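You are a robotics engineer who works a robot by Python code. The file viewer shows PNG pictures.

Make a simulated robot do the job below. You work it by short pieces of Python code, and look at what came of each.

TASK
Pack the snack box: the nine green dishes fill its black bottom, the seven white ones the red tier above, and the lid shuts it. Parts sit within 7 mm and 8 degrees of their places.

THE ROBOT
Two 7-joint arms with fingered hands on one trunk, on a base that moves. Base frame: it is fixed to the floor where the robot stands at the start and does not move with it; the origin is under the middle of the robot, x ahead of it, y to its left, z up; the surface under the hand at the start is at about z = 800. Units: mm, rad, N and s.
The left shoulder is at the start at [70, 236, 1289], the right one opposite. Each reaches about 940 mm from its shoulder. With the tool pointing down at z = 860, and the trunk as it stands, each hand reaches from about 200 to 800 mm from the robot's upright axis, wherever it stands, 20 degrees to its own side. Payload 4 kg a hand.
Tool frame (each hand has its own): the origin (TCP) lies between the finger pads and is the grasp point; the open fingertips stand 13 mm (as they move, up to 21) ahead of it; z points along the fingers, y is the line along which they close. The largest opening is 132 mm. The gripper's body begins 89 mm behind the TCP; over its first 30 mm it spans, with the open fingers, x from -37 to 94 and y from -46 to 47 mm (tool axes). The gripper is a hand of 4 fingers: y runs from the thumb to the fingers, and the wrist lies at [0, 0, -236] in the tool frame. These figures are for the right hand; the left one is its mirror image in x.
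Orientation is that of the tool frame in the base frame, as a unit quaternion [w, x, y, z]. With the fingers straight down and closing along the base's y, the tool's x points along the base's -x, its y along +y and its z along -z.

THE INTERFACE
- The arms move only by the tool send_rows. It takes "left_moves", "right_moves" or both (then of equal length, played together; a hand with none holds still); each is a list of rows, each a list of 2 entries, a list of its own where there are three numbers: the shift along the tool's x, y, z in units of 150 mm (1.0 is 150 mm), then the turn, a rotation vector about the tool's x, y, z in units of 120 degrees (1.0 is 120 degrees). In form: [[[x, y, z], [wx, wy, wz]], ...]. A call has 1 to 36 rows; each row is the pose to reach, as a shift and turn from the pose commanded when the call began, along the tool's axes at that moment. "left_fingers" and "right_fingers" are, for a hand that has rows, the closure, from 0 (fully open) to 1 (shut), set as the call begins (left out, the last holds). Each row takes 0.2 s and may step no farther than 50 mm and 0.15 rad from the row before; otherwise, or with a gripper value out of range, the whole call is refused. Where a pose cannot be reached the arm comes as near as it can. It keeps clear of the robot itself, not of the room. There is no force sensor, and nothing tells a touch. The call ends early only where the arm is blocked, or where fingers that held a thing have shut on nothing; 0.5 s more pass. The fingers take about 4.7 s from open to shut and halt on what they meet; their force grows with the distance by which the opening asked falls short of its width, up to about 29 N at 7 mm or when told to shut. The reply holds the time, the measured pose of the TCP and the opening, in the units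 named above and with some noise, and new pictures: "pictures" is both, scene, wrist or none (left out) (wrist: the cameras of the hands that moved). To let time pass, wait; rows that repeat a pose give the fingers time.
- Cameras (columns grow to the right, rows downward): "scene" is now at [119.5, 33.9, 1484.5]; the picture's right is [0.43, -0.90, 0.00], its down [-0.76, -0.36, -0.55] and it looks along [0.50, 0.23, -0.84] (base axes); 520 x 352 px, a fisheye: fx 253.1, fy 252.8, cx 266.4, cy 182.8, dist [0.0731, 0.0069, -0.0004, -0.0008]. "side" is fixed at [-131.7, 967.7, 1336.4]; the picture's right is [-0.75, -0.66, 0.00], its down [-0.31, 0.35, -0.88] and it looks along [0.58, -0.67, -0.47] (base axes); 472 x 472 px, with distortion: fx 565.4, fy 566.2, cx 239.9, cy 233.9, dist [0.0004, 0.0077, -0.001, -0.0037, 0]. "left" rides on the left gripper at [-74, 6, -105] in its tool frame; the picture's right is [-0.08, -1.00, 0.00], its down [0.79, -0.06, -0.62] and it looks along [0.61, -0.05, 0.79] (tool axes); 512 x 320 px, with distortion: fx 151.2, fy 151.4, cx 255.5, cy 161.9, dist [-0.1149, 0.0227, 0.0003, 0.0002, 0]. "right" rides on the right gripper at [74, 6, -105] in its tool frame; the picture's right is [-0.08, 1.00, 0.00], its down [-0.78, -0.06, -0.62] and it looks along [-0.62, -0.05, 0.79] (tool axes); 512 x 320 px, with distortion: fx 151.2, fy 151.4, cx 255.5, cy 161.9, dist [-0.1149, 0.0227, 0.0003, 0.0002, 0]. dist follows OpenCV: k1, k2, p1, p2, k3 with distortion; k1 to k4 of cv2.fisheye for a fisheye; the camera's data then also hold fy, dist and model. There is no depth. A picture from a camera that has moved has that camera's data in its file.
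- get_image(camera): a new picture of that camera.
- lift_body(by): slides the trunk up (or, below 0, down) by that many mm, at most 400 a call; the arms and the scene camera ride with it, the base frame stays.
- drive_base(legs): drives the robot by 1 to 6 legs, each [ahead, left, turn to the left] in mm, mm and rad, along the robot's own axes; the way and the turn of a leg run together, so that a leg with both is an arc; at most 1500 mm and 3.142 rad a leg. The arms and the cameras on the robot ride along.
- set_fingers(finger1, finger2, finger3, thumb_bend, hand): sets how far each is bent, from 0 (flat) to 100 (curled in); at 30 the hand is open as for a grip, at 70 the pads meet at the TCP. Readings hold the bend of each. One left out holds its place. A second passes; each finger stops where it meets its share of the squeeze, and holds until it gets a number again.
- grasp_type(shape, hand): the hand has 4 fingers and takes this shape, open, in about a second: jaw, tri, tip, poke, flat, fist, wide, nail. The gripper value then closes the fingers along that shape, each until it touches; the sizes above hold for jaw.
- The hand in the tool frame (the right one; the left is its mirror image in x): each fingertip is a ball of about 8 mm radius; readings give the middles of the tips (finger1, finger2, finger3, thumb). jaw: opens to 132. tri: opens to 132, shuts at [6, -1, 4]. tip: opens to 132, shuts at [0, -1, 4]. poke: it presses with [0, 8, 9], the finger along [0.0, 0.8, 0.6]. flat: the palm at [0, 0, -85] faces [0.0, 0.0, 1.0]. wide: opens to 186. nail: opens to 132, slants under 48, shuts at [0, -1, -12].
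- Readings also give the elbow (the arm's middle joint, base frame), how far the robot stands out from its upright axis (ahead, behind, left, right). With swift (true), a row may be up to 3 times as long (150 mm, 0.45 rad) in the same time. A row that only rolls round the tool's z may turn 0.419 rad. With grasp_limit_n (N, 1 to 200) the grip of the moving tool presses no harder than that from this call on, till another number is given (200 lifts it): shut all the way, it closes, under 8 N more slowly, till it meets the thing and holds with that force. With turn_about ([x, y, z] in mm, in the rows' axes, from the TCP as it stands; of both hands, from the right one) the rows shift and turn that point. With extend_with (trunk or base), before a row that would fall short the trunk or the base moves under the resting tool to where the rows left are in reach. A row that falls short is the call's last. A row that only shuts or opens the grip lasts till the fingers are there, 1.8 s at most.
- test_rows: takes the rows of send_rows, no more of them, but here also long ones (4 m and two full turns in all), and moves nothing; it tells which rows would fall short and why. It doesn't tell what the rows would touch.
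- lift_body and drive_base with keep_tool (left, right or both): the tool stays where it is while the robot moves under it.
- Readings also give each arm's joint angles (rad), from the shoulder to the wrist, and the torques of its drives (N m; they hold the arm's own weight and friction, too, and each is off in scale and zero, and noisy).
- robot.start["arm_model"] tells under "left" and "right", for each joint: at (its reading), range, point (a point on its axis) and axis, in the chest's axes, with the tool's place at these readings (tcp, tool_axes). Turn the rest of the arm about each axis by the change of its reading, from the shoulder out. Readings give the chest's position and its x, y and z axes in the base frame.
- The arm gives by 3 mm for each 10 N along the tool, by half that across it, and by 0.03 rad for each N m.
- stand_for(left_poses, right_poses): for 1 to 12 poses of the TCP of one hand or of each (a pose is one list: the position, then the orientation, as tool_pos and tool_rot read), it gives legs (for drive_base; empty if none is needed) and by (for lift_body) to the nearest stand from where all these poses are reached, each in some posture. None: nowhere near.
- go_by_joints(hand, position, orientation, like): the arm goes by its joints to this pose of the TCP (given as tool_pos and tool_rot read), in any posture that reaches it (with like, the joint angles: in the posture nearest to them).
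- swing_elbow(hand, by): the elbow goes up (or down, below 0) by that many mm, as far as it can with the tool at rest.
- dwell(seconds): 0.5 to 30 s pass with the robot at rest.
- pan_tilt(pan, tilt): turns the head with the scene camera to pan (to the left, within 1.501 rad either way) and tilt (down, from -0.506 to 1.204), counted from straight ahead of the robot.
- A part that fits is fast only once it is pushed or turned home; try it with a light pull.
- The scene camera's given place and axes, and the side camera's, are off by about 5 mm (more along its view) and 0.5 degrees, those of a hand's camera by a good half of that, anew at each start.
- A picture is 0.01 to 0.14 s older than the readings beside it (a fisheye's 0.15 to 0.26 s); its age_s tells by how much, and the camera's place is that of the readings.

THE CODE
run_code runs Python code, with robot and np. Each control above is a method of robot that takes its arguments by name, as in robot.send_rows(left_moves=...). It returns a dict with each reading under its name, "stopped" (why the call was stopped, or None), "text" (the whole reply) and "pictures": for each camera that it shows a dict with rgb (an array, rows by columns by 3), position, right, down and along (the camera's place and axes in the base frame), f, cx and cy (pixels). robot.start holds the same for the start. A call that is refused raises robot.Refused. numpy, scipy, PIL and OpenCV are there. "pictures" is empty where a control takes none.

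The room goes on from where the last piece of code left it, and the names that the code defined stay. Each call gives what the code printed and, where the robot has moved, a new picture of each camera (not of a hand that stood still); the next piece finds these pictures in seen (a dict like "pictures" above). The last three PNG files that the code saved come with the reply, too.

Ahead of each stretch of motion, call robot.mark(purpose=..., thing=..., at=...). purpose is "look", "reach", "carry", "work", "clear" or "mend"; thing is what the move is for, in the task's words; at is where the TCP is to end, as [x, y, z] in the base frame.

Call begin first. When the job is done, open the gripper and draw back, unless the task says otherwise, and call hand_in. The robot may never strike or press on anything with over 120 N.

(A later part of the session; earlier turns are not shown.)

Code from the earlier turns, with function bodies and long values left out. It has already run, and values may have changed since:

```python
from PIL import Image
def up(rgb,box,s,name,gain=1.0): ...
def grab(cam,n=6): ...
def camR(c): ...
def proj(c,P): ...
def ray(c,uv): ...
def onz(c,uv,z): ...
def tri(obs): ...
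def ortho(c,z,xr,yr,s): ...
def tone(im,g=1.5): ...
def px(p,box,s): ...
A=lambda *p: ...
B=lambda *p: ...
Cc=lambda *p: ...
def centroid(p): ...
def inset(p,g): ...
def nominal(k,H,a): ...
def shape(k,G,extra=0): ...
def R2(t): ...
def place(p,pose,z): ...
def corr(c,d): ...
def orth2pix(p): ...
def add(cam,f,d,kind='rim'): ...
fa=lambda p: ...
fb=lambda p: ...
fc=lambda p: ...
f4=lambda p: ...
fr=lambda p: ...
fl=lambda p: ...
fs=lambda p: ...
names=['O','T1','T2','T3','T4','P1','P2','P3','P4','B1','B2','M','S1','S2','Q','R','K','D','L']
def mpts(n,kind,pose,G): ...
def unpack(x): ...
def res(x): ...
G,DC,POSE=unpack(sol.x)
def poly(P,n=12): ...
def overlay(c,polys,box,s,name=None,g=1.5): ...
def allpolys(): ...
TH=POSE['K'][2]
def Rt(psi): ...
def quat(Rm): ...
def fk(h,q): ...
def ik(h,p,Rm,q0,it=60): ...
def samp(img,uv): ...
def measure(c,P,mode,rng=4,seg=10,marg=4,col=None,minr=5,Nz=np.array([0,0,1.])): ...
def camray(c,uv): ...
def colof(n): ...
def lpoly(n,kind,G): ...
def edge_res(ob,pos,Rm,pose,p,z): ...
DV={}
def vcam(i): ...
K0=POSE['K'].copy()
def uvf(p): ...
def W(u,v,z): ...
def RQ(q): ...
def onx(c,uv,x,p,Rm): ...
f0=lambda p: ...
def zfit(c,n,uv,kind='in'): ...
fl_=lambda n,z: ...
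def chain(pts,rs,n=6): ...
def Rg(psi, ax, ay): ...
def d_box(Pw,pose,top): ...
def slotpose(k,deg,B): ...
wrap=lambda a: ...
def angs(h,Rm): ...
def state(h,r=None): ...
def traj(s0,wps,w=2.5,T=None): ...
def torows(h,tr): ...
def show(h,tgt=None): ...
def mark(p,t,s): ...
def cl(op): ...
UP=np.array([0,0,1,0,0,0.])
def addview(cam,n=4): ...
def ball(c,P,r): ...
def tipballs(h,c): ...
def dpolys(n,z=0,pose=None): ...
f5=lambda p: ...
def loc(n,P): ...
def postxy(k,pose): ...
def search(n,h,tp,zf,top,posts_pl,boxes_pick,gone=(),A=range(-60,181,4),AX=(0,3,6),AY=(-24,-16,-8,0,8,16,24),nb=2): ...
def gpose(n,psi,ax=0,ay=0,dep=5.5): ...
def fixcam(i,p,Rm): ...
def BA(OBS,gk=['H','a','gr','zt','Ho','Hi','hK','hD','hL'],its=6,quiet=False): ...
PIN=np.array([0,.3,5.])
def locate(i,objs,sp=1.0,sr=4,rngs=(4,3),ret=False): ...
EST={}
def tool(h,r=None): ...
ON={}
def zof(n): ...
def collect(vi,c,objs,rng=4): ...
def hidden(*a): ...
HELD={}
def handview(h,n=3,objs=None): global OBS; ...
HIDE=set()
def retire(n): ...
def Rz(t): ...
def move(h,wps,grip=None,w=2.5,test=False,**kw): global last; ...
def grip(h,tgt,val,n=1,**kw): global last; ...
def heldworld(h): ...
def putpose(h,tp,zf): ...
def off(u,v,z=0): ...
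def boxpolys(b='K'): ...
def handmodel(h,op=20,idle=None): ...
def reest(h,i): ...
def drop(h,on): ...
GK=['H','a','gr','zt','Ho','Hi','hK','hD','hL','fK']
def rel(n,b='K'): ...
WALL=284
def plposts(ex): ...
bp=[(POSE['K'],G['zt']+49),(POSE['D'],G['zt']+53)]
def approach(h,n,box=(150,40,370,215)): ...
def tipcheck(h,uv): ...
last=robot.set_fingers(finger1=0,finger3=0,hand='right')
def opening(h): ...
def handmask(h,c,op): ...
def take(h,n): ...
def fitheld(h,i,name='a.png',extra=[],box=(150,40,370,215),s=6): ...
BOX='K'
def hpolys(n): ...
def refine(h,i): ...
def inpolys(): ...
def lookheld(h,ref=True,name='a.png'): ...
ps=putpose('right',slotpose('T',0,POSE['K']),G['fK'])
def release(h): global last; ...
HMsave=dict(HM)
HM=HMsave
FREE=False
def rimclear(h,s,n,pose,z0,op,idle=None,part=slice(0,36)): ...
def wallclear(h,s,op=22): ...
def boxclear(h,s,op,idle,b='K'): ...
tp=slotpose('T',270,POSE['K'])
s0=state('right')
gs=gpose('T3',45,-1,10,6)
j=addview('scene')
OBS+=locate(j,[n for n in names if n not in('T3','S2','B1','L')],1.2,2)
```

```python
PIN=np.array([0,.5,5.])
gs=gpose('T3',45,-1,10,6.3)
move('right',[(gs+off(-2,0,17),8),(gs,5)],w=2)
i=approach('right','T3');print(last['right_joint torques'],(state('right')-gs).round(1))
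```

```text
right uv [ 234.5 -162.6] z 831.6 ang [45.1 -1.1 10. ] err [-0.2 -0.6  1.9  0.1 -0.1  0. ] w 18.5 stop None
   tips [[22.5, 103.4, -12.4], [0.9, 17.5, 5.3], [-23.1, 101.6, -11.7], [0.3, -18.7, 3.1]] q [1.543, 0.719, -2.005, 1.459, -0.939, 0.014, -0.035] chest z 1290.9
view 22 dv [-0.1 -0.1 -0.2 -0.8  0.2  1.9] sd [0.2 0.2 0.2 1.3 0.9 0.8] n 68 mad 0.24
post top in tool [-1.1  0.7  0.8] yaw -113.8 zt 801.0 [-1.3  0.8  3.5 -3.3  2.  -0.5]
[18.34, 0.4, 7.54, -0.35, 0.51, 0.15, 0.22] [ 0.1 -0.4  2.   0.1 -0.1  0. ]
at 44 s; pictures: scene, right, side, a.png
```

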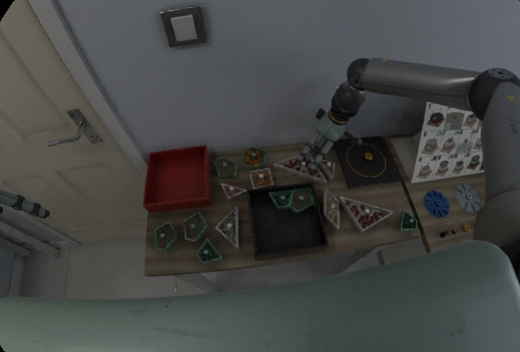

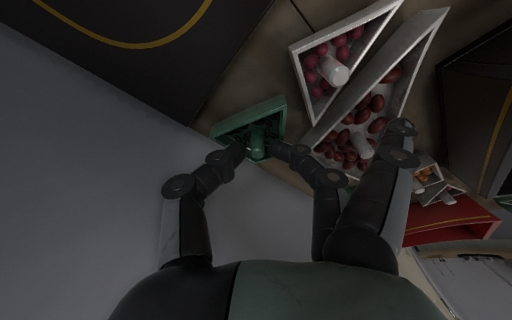

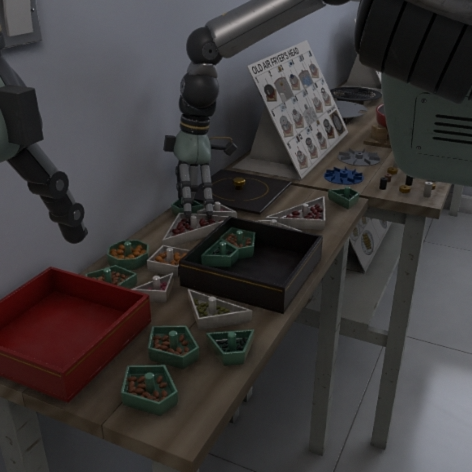

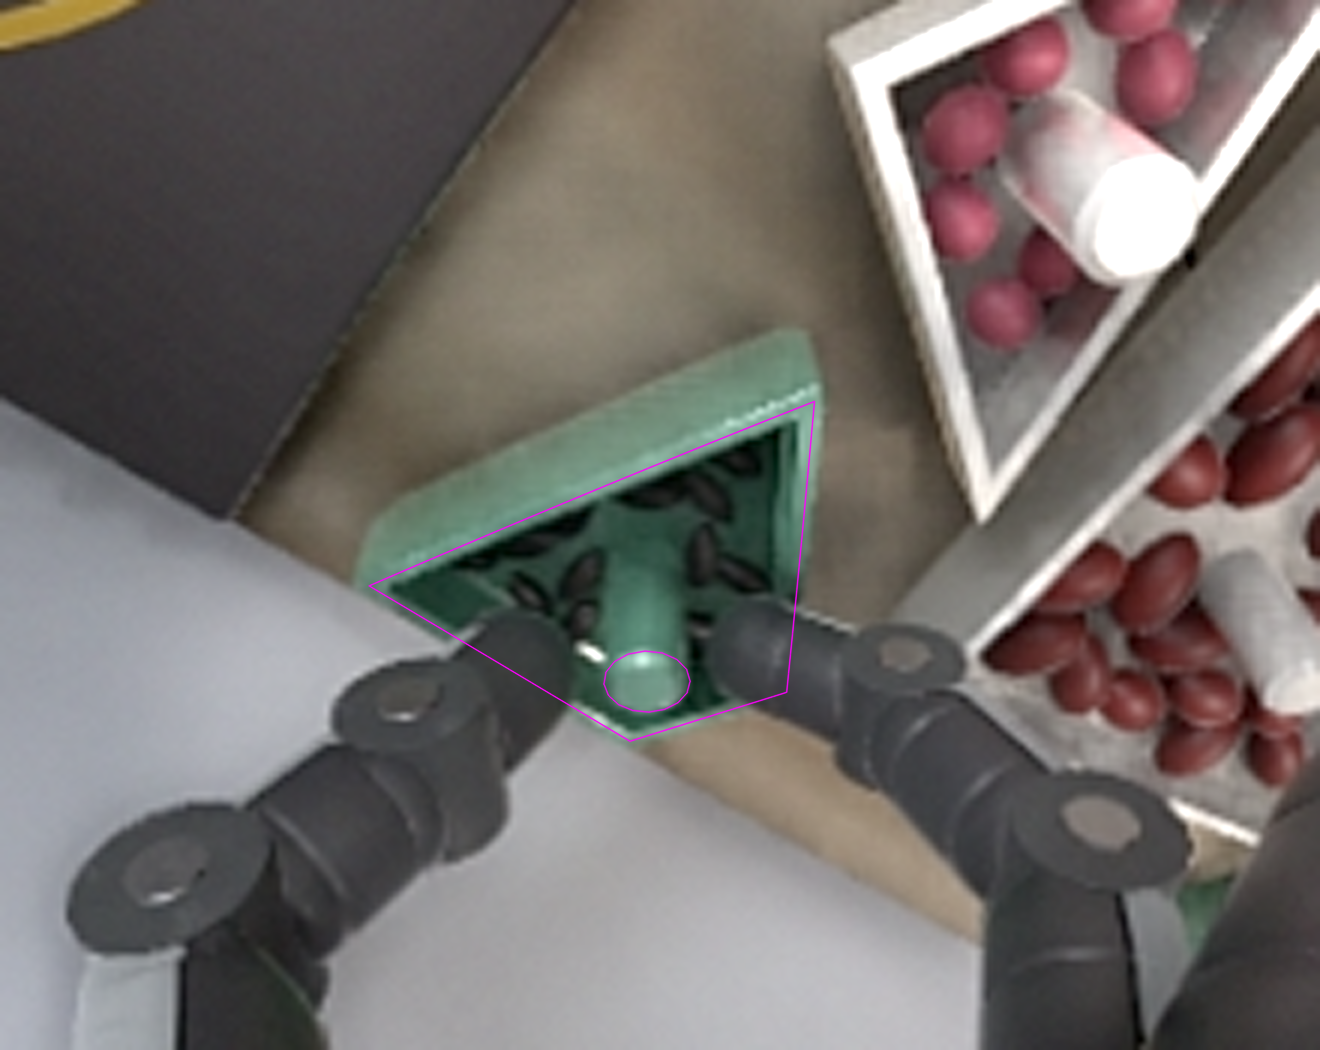

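```python
gs=gpose('T3',45,-1,10,6.5)
grip('right',gs,cl(15),n=1)
i=handview('right');print((state('right')-gs).round(1));e=EST['right']
take('right','T3')
assert 2.5<HELD['right'][1][2]<5.8 and abs(HELD['right'][1][0])<1.5
ps=putpose('right',slotpose('T',270,POSE['K']),G['fK']);s0=state('right')
grip('right',None,1,n=1,grasp_limit_n=12);EST['right']=e
mark('carry','green dish',ps)
move('right',[(s0+off(-5,0,38),12),(np.r_[s0[:2],ps[2]+58,s0[3:]]+off(-60,20),22),(ps+off(-8,8,58),28)])
last=robot.set_fingers(finger1=38,finger3=38,hand='right');show('right')
i=lookheld('right')
```

```text
right uv [ 235.2 -160.5] z 827.6 ang [45.1 -1.   9.9] err [-0.1  1.5 -1.9  0.1 -0.  -0.1] w 15.3 stop None
   tips [[22.6, 97.4, -7.6], [0.0, 10.4, 3.6], [-22.9, 98.9, -8.7], [1.2, -15.4, 1.0]] q [1.534, 0.716, -2.007, 1.454, -0.934, 0.012, -0.037] chest z 1290.8
view 23 dv [-0.5 -0.6 -0.2 -0.7  0.4 -0.2] sd [0.2 0.2 0.2 1.2 0.9 0.7] n 67 mad 0.21
[-0.3  0.2 -2.3  0.1 -0.  -0.1]
pinch point in tool [-0.5  0.1  2.2]
Traceback (most recent call last):
  File "code38", line 6, in <module>
    assert 2.5<HELD['right'][1][2]<5.8 and abs(HELD['right'][1][0])<1.5
           ^^^^^^^^^^^^^^^^^^^^^^^^^^^^^^^^^^^^^^^^^^^^^^^^^^^^^^^^^^^^
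AssertionError
at 44 s; pictures: scene, right, side
```

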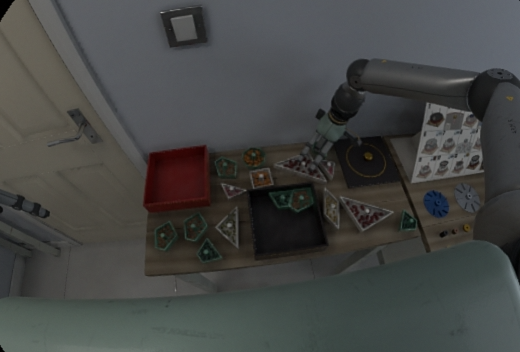

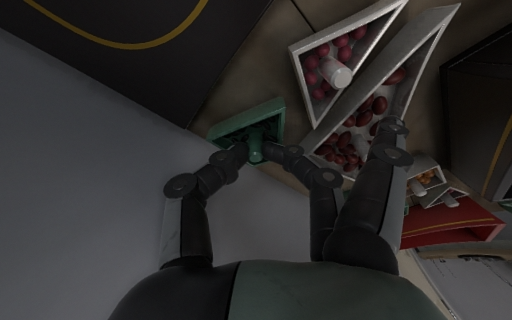

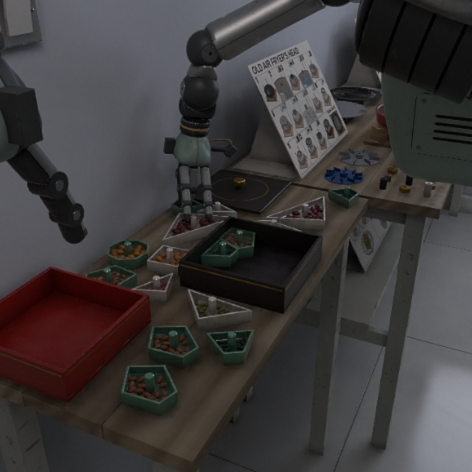

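```python
s0=state('right')+UP*1.8;del HELD['right']
grip('right',s0,1,n=2,grasp_limit_n=12)
EST['right']=(e[0]+[0,0,1.5],e[1]);take('right','T3');ps=putpose('right',slotpose('T',270,POSE['K']),G['fK'])
mark('carry','green dish',ps)
move('right',[(s0+off(-5,0,38),12),(np.r_[s0[:2],ps[2]+58,s0[3:]]+off(-60,20),22),(ps+off(-8,8,58),28)])
last=robot.set_fingers(finger1=38,finger3=38,hand='right');show('right')
i=lookheld('right')
```

```text
right uv [ 233.  -161.4] z 828.8 ang [45.1 -1.   9.9] err [-1.6 -0.1 -0.2  0.   0.   0. ] w 13.2 stop None
   tips [[23.1, 90.6, -2.7], [-0.1, 10.3, 3.1], [-23.3, 92.2, -4.4], [0.9, -14.0, 2.2]] q [1.538, 0.719, -2.005, 1.457, -0.937, 0.014, -0.037] chest z 1290.9
pinch point in tool [-0.2  0.1  3.7]
right uv [ -8.9 -56.8] z 895.4 ang [68.4 -0.7 10. ] err [-0.2  0.5  1.8 -0.1  0.3  0.1] w 13.1 stop None
   tips [[22.7, 84.0, 2.0], [-0.1, 10.3, 3.1], [-23.1, 78.8, 2.9], [0.9, -14.0, 2.2]] q [1.637, 0.846, -1.988, 2.379, -1.108, -0.293, 0.25] chest z 1290.2
right uv [ -8.6 -56.6] z 895.4 ang [68.4 -0.7 10. ] err None w 84.2 stop None
   tips [[23.3, 81.9, 3.0], [-0.1, 10.3, 3.1], [-23.0, 75.5, 3.9], [0.9, -14.0, 2.2]] q [1.637, 0.845, -1.988, 2.377, -1.108, -0.291, 0.25] chest z 1290.2
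view 24 dv [-0.3 -0.7 -0.2 -0.4 -0.4  1.2] sd [0.2 0.3 0.2 1.  0.8 0.8] n 138 mad 0.27
zt 801.3 floor 7.0 {'P4': ('[ 54.1 -54.1]', '-90.8'), 'T2': ('[62.5 -1.7]', '0.3')}
held T3 dx [-0.2 -0.8 -0.6  0.5 -1.3  1.8  0. ] sd [0.3 0.2 0.5 1.5 0.8 0.7 0.2] n 35 mad 0.14 | in box [ -6.4 -55.1] bottom 66.4 yaw -91.9 tilt [-0.4 -1.4]
at 50 s; pictures: scene, right, side, a.png
```

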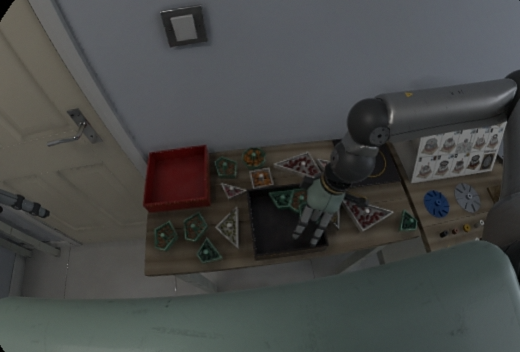

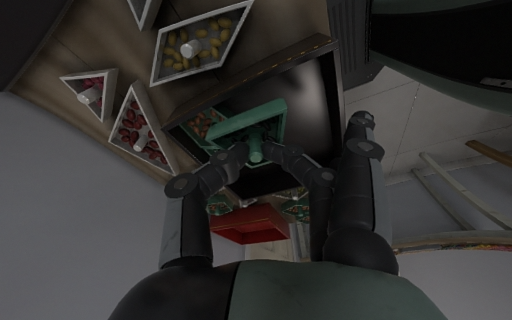

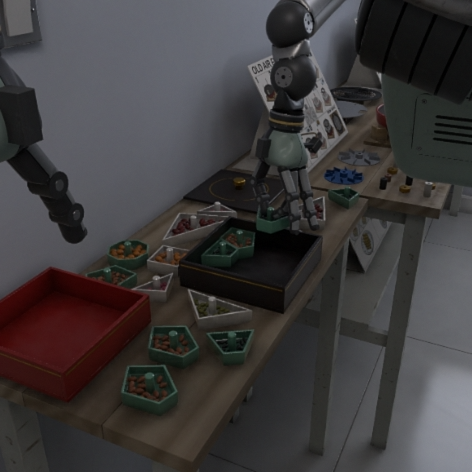

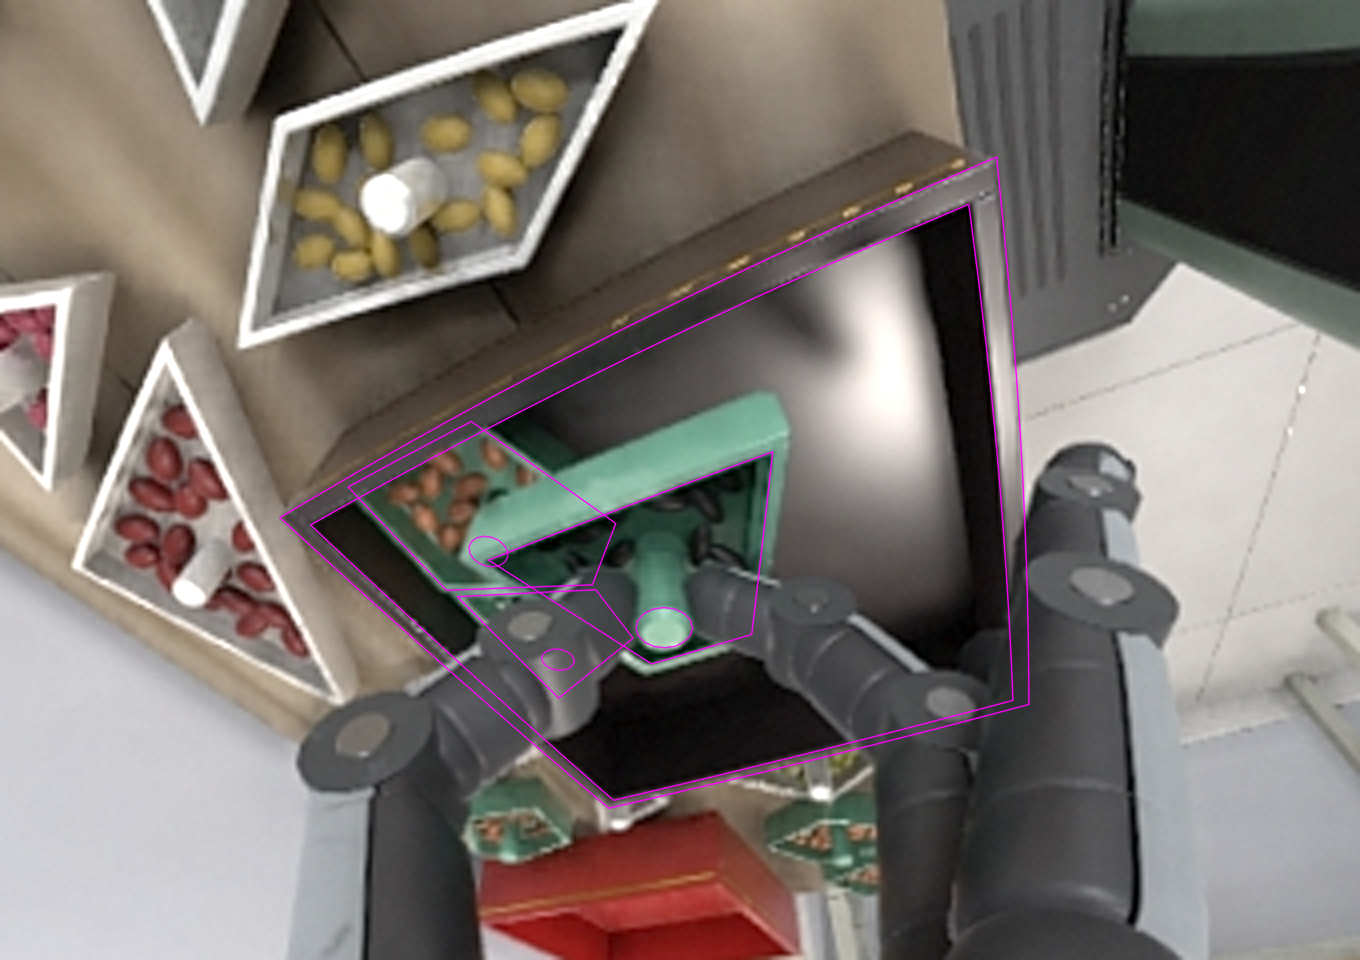

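```python
print('\n'.join(l for l in last['text'].split('\n') if not l.startswith('left')))
c=vcam(i);overlay(c,tipballs('right',c),(150,60,450,300),5,'a.png',2.2)
ps=putpose('right',slotpose('T',270,POSE['K']),G['fK'])
for idle in(22,26,30,38): print(idle,boxclear('right',ps,20,idle),boxclear('right',ps+off(-4,4,6),12,idle))
```

```text
clock: 49.7
right_tool_pos: [426.7, 235.6, 900.3]
right_tool_rot: [0.069, -0.668, 0.739, 0.054]
right_grip_width: 84.2
right_shape: fingers
right_bend: [20.0, 70.0, 28.0, 66.0]
right_fingertips: [[23.3, 81.9, 3.0], [-0.1, 10.3, 3.1], [-23.0, 75.5, 3.9], [0.9, -14.0, 2.2]]
right_joint angles: [1.637, 0.845, -1.988, 2.377, -1.108, -0.291, 0.25]
right_joint torques: [15.07, 0.23, 7.11, 1.49, 0.32, -0.1, 0.22]
right_elbow: [476.0, -85.2, 1293.2]
trunk travel left (down, up): [-769.0, 171.0]
robot x, y, heading: [37.8, 289.6, 0.274]
stands out: [420.0, 288.0, 587.0, 552.0]
chest position: [38.6, 290.7, 1290.2]
chest axes: [[0.9625, 0.2712, -0.0023], [-0.2712, 0.9625, -0.0006], [0.002, 0.0012, 1.0]]
head pan, tilt: [-0.148, 1.049]
22 [23.5  2.8 -3.5] [26.2 10.  -7.5]
26 [23.5  2.8  0.2] [26.2 10.  -3.8]
30 [23.5  2.8  4. ] [26.2 10.  -0.1]
38 [23.5  2.8 11. ] [26.2 10.  11.2]
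at 50 s; pictures: a.png
```

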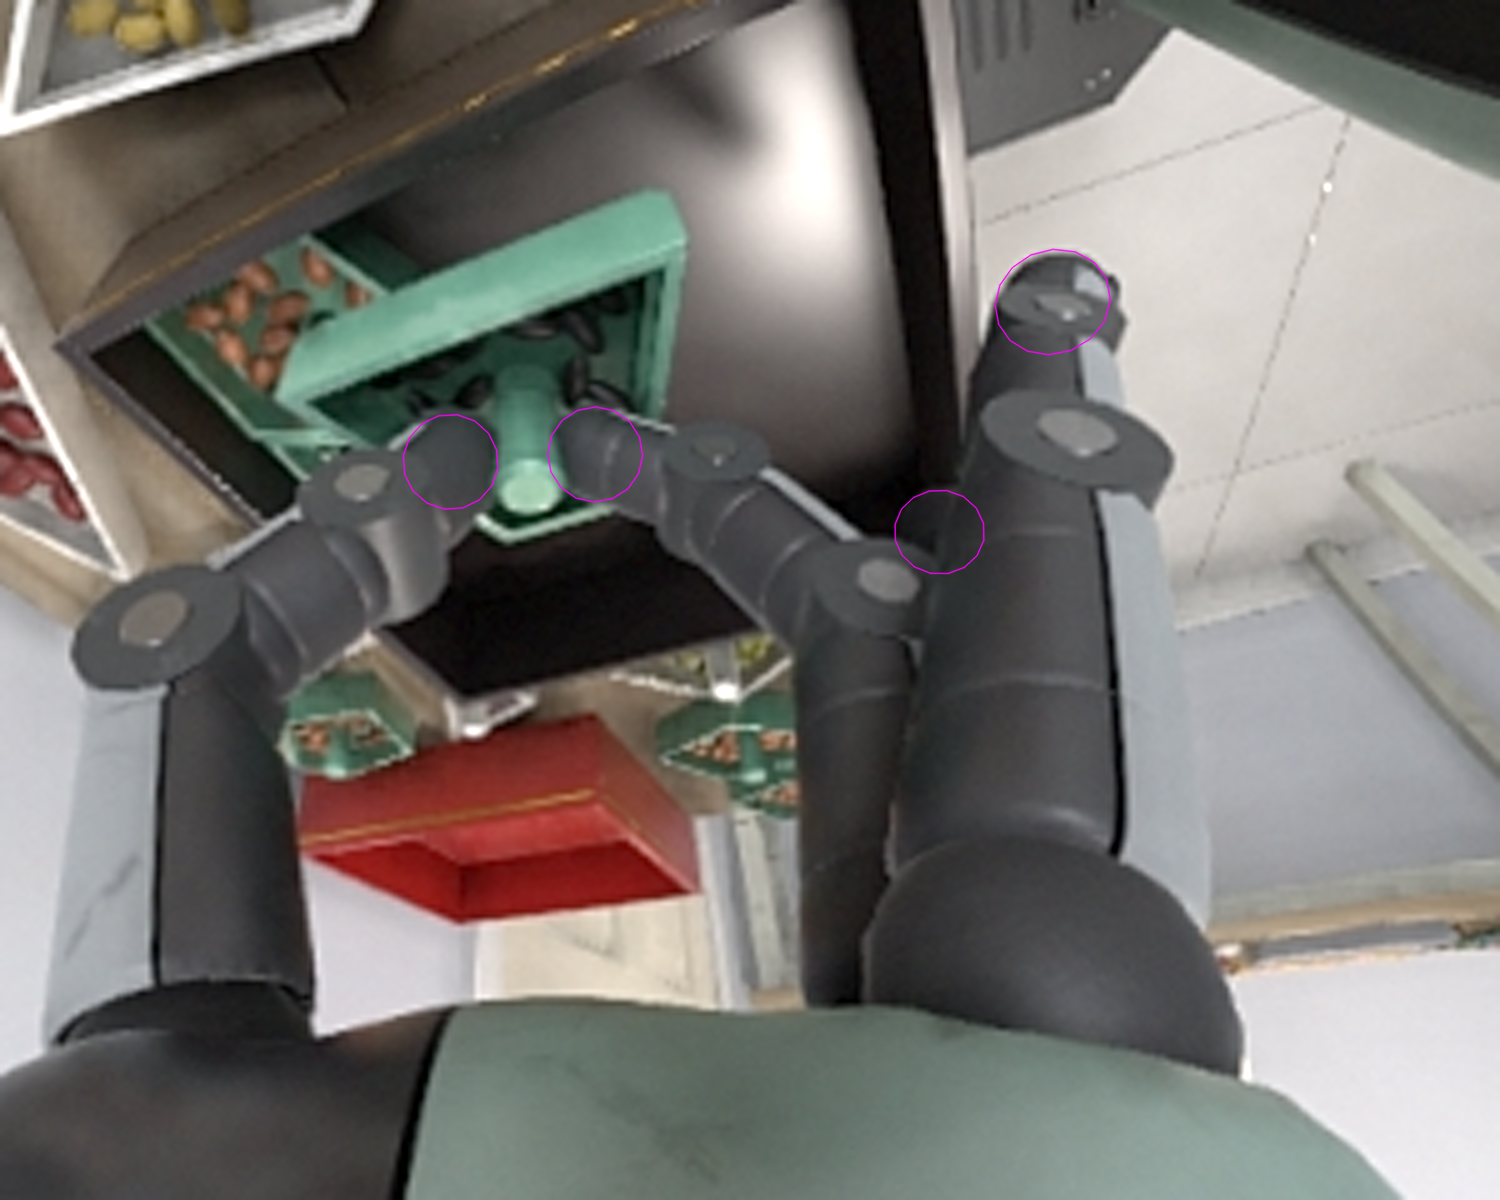

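```python
e=EST['right']
last=robot.set_fingers(finger1=42,finger3=42,hand='right');show('right');print(last['right_bend'],last['clock'])
```

```text
right uv [ -8.5 -56.5] z 894.8 ang [68.4 -0.7 10. ] err None w 80.5 stop None
   tips [[23.1, 79.1, 5.1], [-0.1, 10.3, 3.1], [-22.7, 71.1, 5.3], [0.9, -14.0, 2.2]] q [1.637, 0.845, -1.988, 2.377, -1.108, -0.291, 0.25] chest z 1290.2
[23.0, 70.0, 32.0, 66.0] 50.6
at 51 s; pictures: scene, right, side
```

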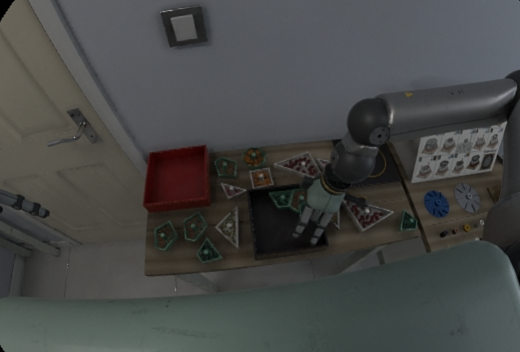

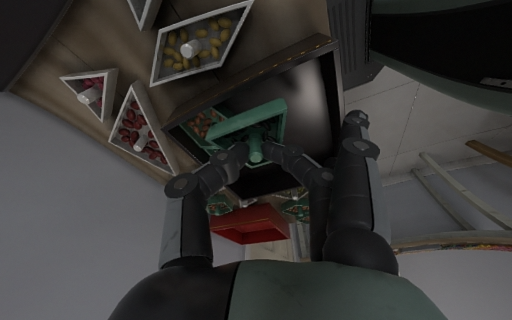

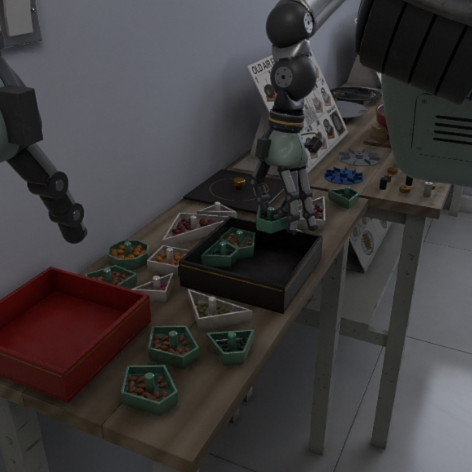

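```python
EST['right']=e
move('right',[(ps+off(-3,6,34),4)],w=2);print(last['right_bend'],last['clock'])
i=lookheld('right')
```

```text
right uv [ -6.5 -59.2] z 869.4 ang [70.4 -0.9 10. ] err [-1.5 -0.1  0.   0.1 -0.2 -0. ] w 79.5 stop None
   tips [[22.5, 77.5, 4.1], [-0.1, 10.3, 3.1], [-23.5, 70.6, 4.9], [0.9, -14.0, 2.2]] q [1.573, 0.85, -2.011, 2.32, -1.058, -0.339, 0.134] chest z 1290.2
[24.0, 70.0, 32.0, 66.0] 53.0
view 25 dv [-1.3 -0.1 -0.4 -1.3 -0.6 -0. ] sd [0.2 0.2 0.2 1.  0.8 0.8] n 117 mad 0.27
zt 801.4 floor 6.9 {'P4': ('[ 54.1 -54.1]', '-90.8'), 'T2': ('[62.5 -1.6]', '0.4')}
held T3 dx [-0.6 -1.1 -0.7  0.3 -1.8  1.8  0. ] sd [0.3 0.2 0.5 1.5 0.8 0.7 0.2] n 35 mad 0.14 | in box [ -2.9 -58.3] bottom 39.9 yaw -89.9 tilt [-0.5 -1.8]
at 53 s; pictures: scene, right, side, a.png
```

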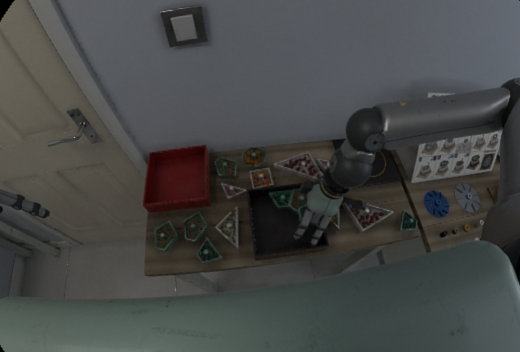

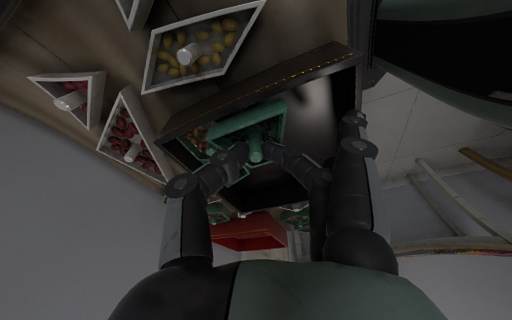

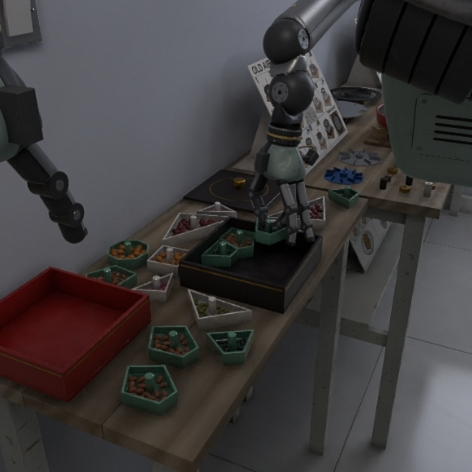

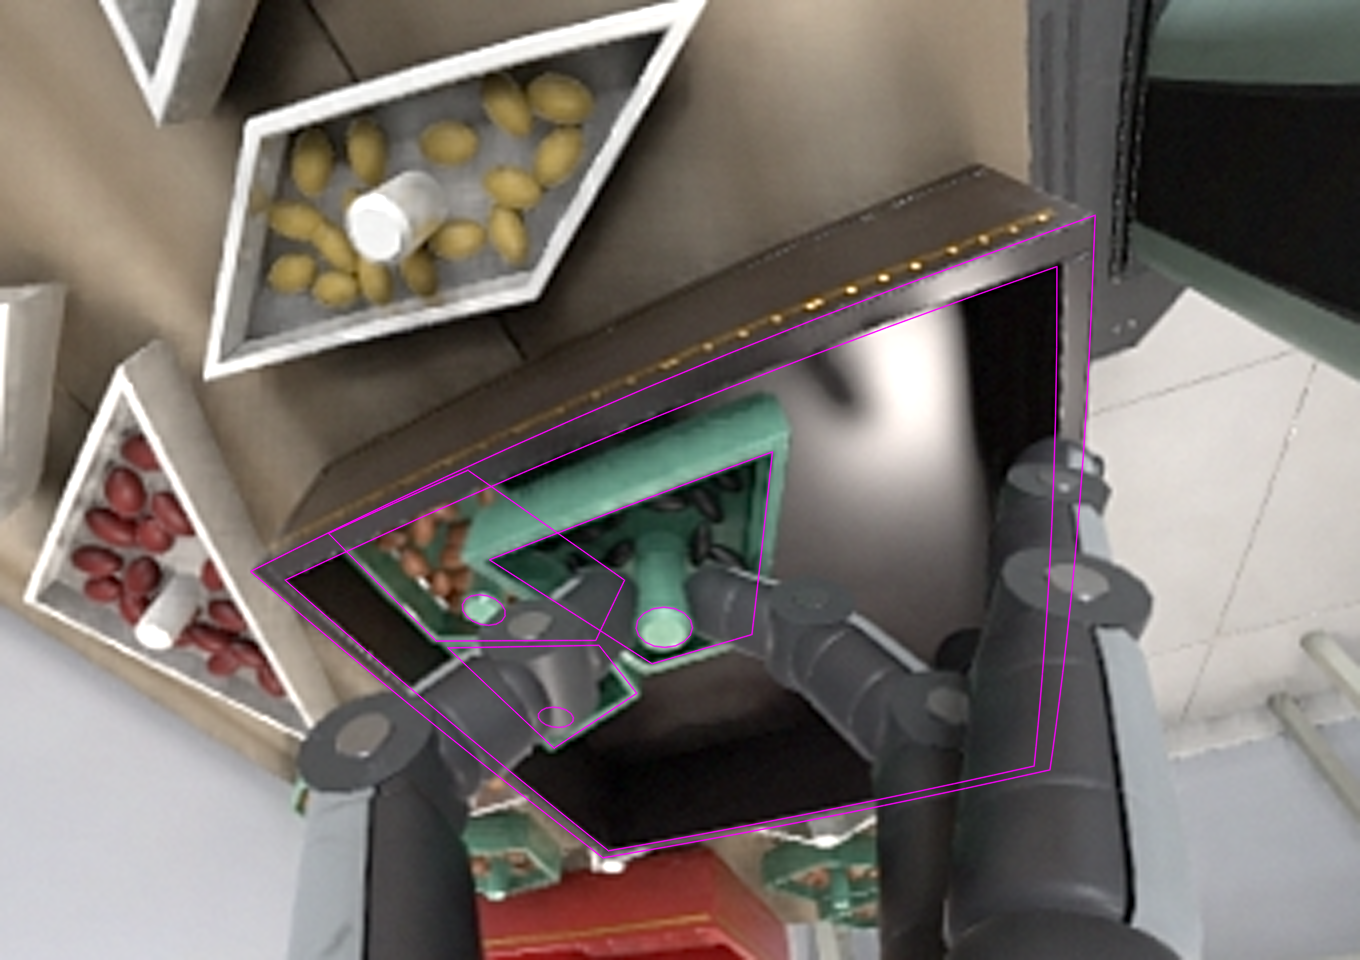

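```python
e=EST['right']
last=robot.set_fingers(finger1=50,hand='right');show('right');print(last['right_bend'],last['clock'])
```

```text
right uv [ -5.7 -60.2] z 868.2 ang [70.4 -0.9 10. ] err None w 75.3 stop None
   tips [[22.9, 73.7, 8.6], [-0.1, 10.3, 3.1], [-23.1, 60.4, 6.0], [0.9, -14.0, 2.2]] q [1.574, 0.848, -2.009, 2.321, -1.059, -0.339, 0.14] chest z 1290.2
[29.0, 70.0, 38.0, 66.0] 53.9
at 54 s; pictures: scene, right, side
```

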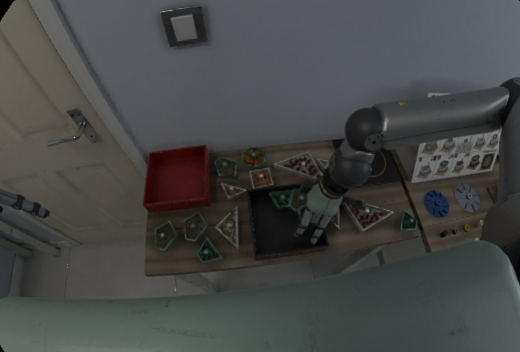

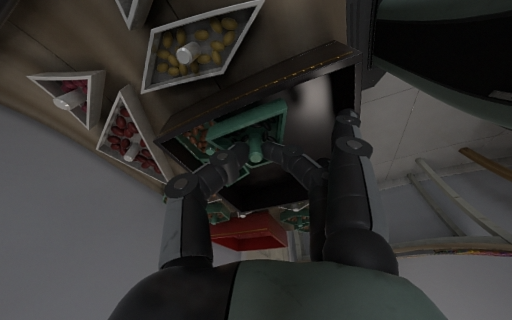

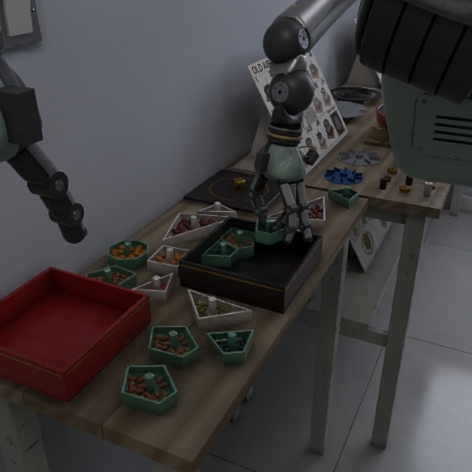

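```python
last=robot.set_fingers(finger1=44,hand='right');show('right');print(last['right_bend'],last['clock'])
assert 45<last['right_fingertips'][0][1]<74
i=lookheld('right',False,'b.png')
ps=putpose('right',slotpose('T',270,POSE['K']),G['fK'])
move('right',[(ps+off(-3,3.5,18),7),(ps+off(-2,2,6),6),(ps+off(-.3,0,1.5),3),(ps+off(-.3,0,-.3),2.5)],w=2)
i=lookheld('right',False);print(last['right_joint torques'])
```

```text
right uv [ -5.7 -60.2] z 868.2 ang [70.4 -0.9 10. ] err None w 78.8 stop None
   tips [[22.5, 77.6, 4.5], [-0.1, 10.3, 3.1], [-22.7, 54.5, 4.3], [0.9, -14.0, 2.2]] q [1.574, 0.848, -2.009, 2.321, -1.059, -0.339, 0.14] chest z 1290.2
[27.0, 70.0, 42.0, 66.0] 54.8
Traceback (most recent call last):
  File "code44", line 3, in <module>
    assert 45<last['right_fingertips'][0][1]<74
           ^^^^^^^^^^^^^^^^^^^^^^^^^^^^^^^^^^^^
AssertionError
at 55 s; pictures: scene, right, side
```

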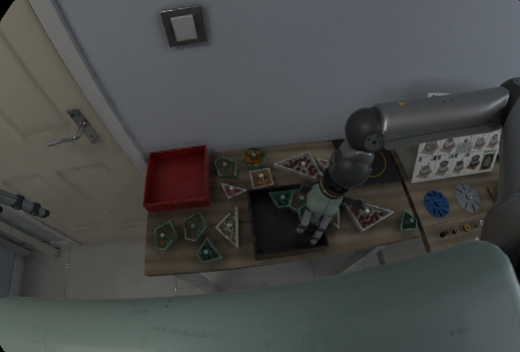

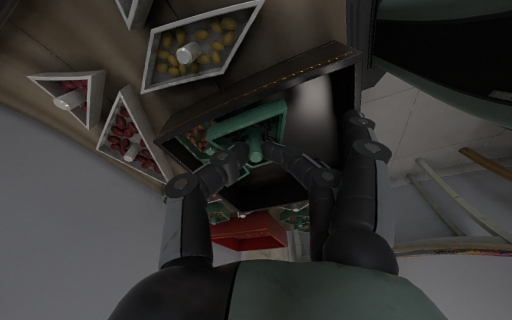

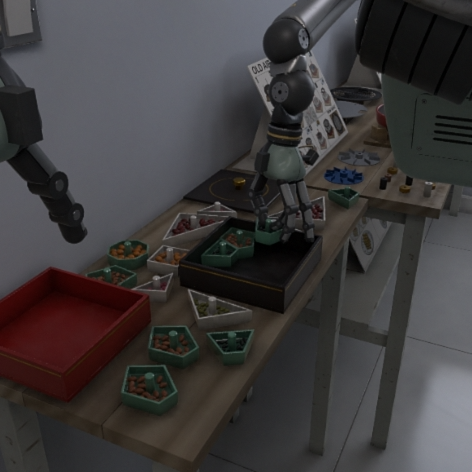

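```python
last=robot.set_fingers(finger1=46,hand='right');show('right');print(last['right_bend'],last['clock'])
```

```text
right uv [ -5.7 -60.2] z 868.2 ang [70.4 -0.9 10. ] err None w 76.4 stop None
   tips [[23.2, 73.8, 5.5], [-0.1, 10.3, 3.1], [-22.7, 54.5, 4.3], [0.9, -14.0, 2.2]] q [1.573, 0.848, -2.009, 2.321, -1.059, -0.339, 0.14] chest z 1290.2
[30.0, 70.0, 42.0, 66.0] 55.7
at 56 s; pictures: scene, side
```

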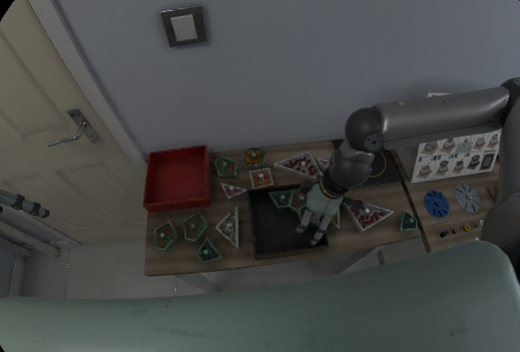

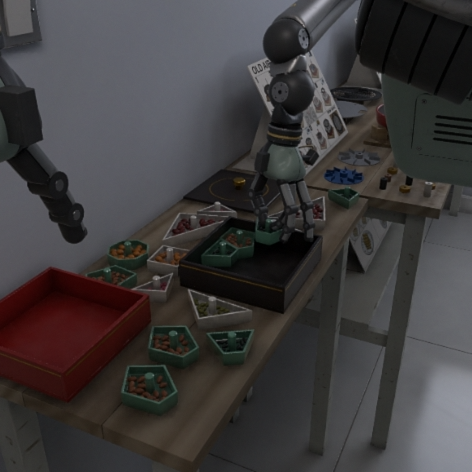

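```python
i=lookheld('right',False,None)
ps=putpose('right',slotpose('T',270,POSE['K']),G['fK']);print(boxclear('right',ps+off(-2,2.5,10),12,30))
move('right',[(ps+off(-2,2.5,24),5),(ps+off(-1.5,1.5,6),6),(ps+off(-.3,0,1.5),3),(ps+off(-.3,0,-.3),2.5)],w=2)
i=lookheld('right',False);print(last['right_joint torques'])
```

```text
view 26 dv [-0.3  0.4  0.8 -1.5 -0.8  0.7] sd [0.2 0.2 0.2 1.  0.8 0.8] n 116 mad 0.25
held T3 dx [-0.6 -0.9 -0.7  0.2 -1.7  1.8  0. ] sd [0.3 0.2 0.5 1.5 0.8 0.7 0.2] n 35 mad 0.14 | in box [ -3.1 -57.8] bottom 40.7 yaw -89.9 tilt [-0.4 -1.9]
[24.3  9.7  1.8]
right uv [ -2.3 -65.7] z 834.9 ang [70.4 -0.9 10. ] err [0.5 0.4 0.  0.1 0.  0. ] w 75.7 stop None
   tips [[22.9, 72.7, 6.1], [-0.1, 10.3, 3.1], [-22.7, 54.5, 4.3], [0.9, -14.0, 2.2]] q [1.511, 0.85, -2.059, 2.251, -0.976, -0.389, 0.04] chest z 1289.7
view 27 dv [ 0.2 -0.5  0.  -0.7 -0.  -1.3] sd [0.2 0.2 0.1 0.9 0.7 0.8] n 112 mad 0.27
held T3 dx [-1.  -1.2 -0.3  0.5 -0.7 -1.4  0.1] sd [0.5 0.4 0.6 1.8 0.9 2.7 0.2] n 18 mad 0.28 | in box [ -0.  -64.2] bottom 6.0 yaw -86.8 tilt [-0.8 -0.6]
[14.76, 2.17, 6.71, 3.25, 0.34, -0.11, 0.09]
at 58 s; pictures: scene, right, side, a.png
```

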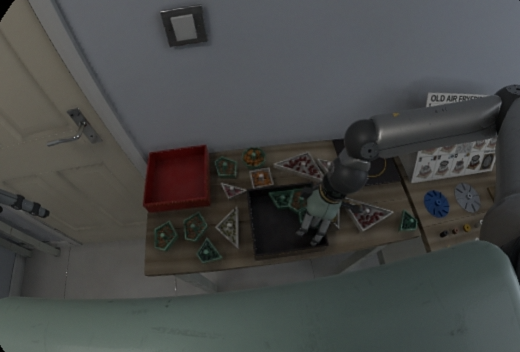

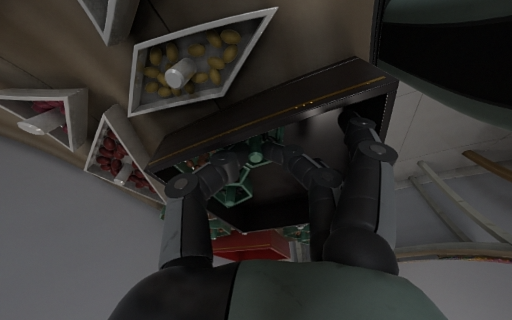

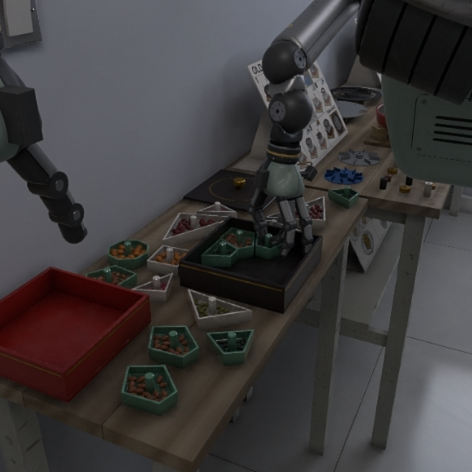

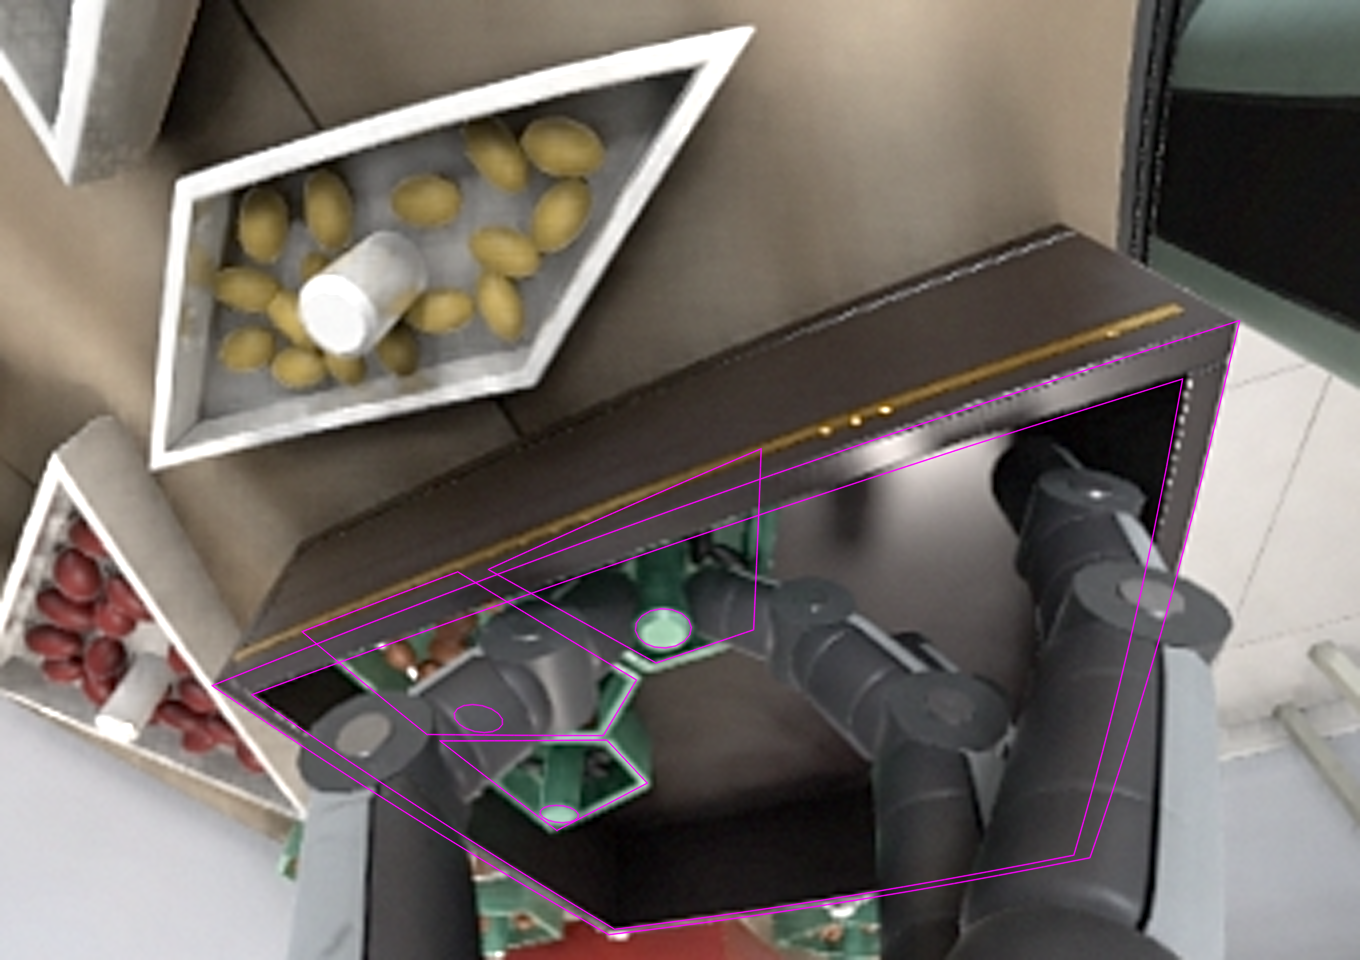

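```python
def release(h):
    global last
    e=EST.get(h)
    if last[h+'_shape']=='fingers':
        b=last[h+'_bend'];last=robot.set_fingers(finger2=float(b[1]-3),thumb_bend=float(b[3]-3),hand=h);show(h)
    else: grip(h,None,cl(19),n=1)
    if e is not None: EST[h]=e
    print(last[h+'_bend'],opening(h));assert opening(h)>15;drop(h,'f'+BOX)
s0=state('right');mark('clear','green dish',s0+UP*45)
release('right');POSE['T3']=slotpose('T',270,POSE['K'])
move('right',[(s0+UP*40,14),(s0+off(-5,-20,58),22)])
gs=gpose('T4',42,7,0,6.5);mark('reach','green dish',gs)
move('right',[(gs+off(10,90,60),34),(gs+off(0,0,20),20)],grip=cl(22))
i=approach('right','T4')
def lookbox(name='b.png',skip=()):
    global OBS
    j=addview('scene',4);OBS+=locate(j,[n for n in names if n not in skip and n not in HIDE and n not in[x[0] for x in HELD.values()]],1.2,2)
    k=addview('side',4);DV[k]=DV[1].copy();OBS+=locate(k,[n for n in names if n not in skip and n not in HIDE and n not in[x[0] for x in HELD.values()]],.3,1)
    BA(OBS,gk=GK,its=3,quiet=True);print({n:tuple(map(str,rel(n,BOX))) for n in ON if ON[n]=='f'+BOX},uvf(POSE['K']).round(1),np.degrees(POSE['K'][2]-TH).round(2))
    a=overlay(vcam(j),inpolys(),(240,170,340,270),8,g=2.5);b=overlay(vcam(k),inpolys(),(170,175,330,335),5,g=2.2);Image.fromarray(np.hstack([a,b])).save(name)
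lookbox(skip=['T4'])
```

```text
right uv [ -3.2 -66.1] z 834.6 ang [70.4 -0.9 10. ] err None w 74.4 stop None
   tips [[22.7, 68.0, 5.6], [-0.1, 10.8, 4.3], [-22.7, 54.5, 4.3], [0.3, -18.1, 3.7]] q [1.513, 0.85, -2.059, 2.251, -0.976, -0.389, 0.04] chest z 1289.7
[33.0, 68.0, 42.0, 66.0] 12.900000000000002
Traceback (most recent call last):
  File "code47", line 11, in <module>
    release('right');POSE['T3']=slotpose('T',270,POSE['K'])
    ~~~~~~~^^^^^^^^^
  File "code47", line 9, in release
    print(last[h+'_bend'],opening(h));assert opening(h)>15;drop(h,'f'+BOX)
                                             ^^^^^^^^^^^^^
AssertionError
at 59 s; pictures: scene, side
```

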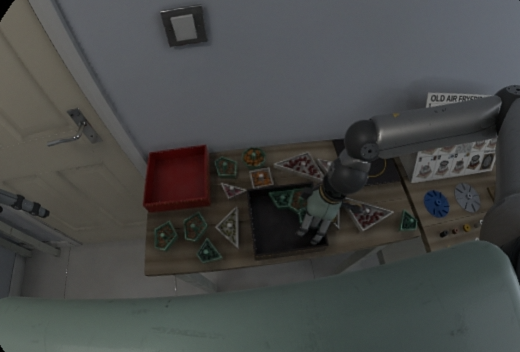

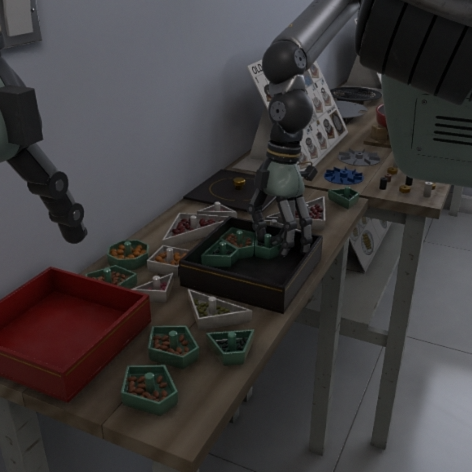

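```python
def release(h):
    global last
    e=EST.get(h)
    if last[h+'_shape']=='fingers':
        last=robot.set_fingers(finger2=64.5,thumb_bend=64,hand=h);show(h)
    else: grip(h,None,cl(19),n=1)
    if e is not None: EST[h]=e
    print(last[h+'_bend'],opening(h));assert opening(h)>15;drop(h,'f'+BOX)
def lookbox(name='b.png',skip=()):
    global OBS
    j=addview('scene',4);OBS+=locate(j,[n for n in names if n not in skip and n not in HIDE and n not in[x[0] for x in HELD.values()]],1.2,2)
    k=addview('side',4);DV[k]=DV[1].copy();OBS+=locate(k,[n for n in names if n not in skip and n not in HIDE and n not in[x[0] for x in HELD.values()]],.3,1)
    BA(OBS,gk=GK,its=3,quiet=True);print({n:tuple(map(str,rel(n,BOX))) for n in ON if ON[n]=='f'+BOX},uvf(POSE['K']).round(1),np.degrees(POSE['K'][2]-TH).round(2))
    a=overlay(vcam(j),inpolys(),(240,170,340,270),8,g=2.5);b=overlay(vcam(k),inpolys(),(170,175,330,335),5,g=2.2);Image.fromarray(np.hstack([a,b])).save(name)
release('right');POSE['T3']=slotpose('T',270,POSE['K'])
move('right',[(s0+UP*40,14),(s0+off(-5,-20,58),22)])
gs=gpose('T4',42,7,0,6.5);mark('reach','green dish',gs)
move('right',[(gs+off(10,90,60),34),(gs+off(0,0,20),20)],grip=cl(22))
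lookbox(skip=['T4']);i=approach('right','T4')
```

```text
right uv [ -3.2 -66.1] z 834.6 ang [70.4 -0.9 10. ] err None w 63.9 stop None
   tips [[23.0, 54.4, 6.8], [0.4, 14.8, 2.6], [-22.7, 54.5, 4.3], [0.6, -20.8, 3.7]] q [1.515, 0.852, -2.058, 2.253, -0.979, -0.384, 0.042] chest z 1289.7
[42.0, 67.0, 42.0, 64.0] 19.6
right uv [ -8.4 -85.9] z 893.6 ang [70.4 -0.9 10. ] err [-0.2  0.1  1.   0.   0.   0. ] w 56.0 stop None
   tips [[23.4, 47.2, 4.9], [0.1, 17.8, 5.2], [-22.7, 54.5, 4.3], [0.0, -20.5, 3.8]] q [1.641, 0.958, -2.002, 2.379, -1.098, -0.278, 0.103] chest z 1289.7
right uv [ -69.6 -368.5] z 848.7 ang [41.8  7.   0.2] err [-1.1  0.7 -1.2 -0.2 -0.   0.2] w 20.1 stop None
   tips [[23.2, 102.4, -12.6], [-0.6, 19.1, 4.9], [-23.0, 102.8, -12.0], [-0.3, -20.9, 4.0]] q [1.621, 1.627, -2.044, 2.025, -1.227, -0.068, -0.363] chest z 1289.5
view 28 dv [ 0.  -0.4  0.1 -0.8  0.8  0.1] sd [0.7 0.7 0.3 1.  1.  0.4] n 417 mad 0.32
view 29 dv [-0.  -0.  -0.2 -0.1  0.6  0.3] sd [0.2 0.2 0.2 0.2 0.2 0.3] n 436 mad 0.25
{'P4': ('[ 54.2 -53.9]', '-90.9'), 'T2': ('[62.9 -1.7]', '-0.5'), 'T3': ('[  0.3 -61.9]', '-89.9')} [-0.7 -1.5] -0.32
view 30 dv [ 0.1  0.7  0.2 -1.  -0.4 -0.3] sd [0.3 0.3 0.4 1.2 1.2 1.2] n 59 mad 0.2
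post top in tool [ 0.4 -2.  17.1] yaw 57.3 zt 801.4 [-1.2  0.6  2.8 -4.1  1.9 -0.4]
at 66 s; pictures: scene, right, side, b.png, a.png
```

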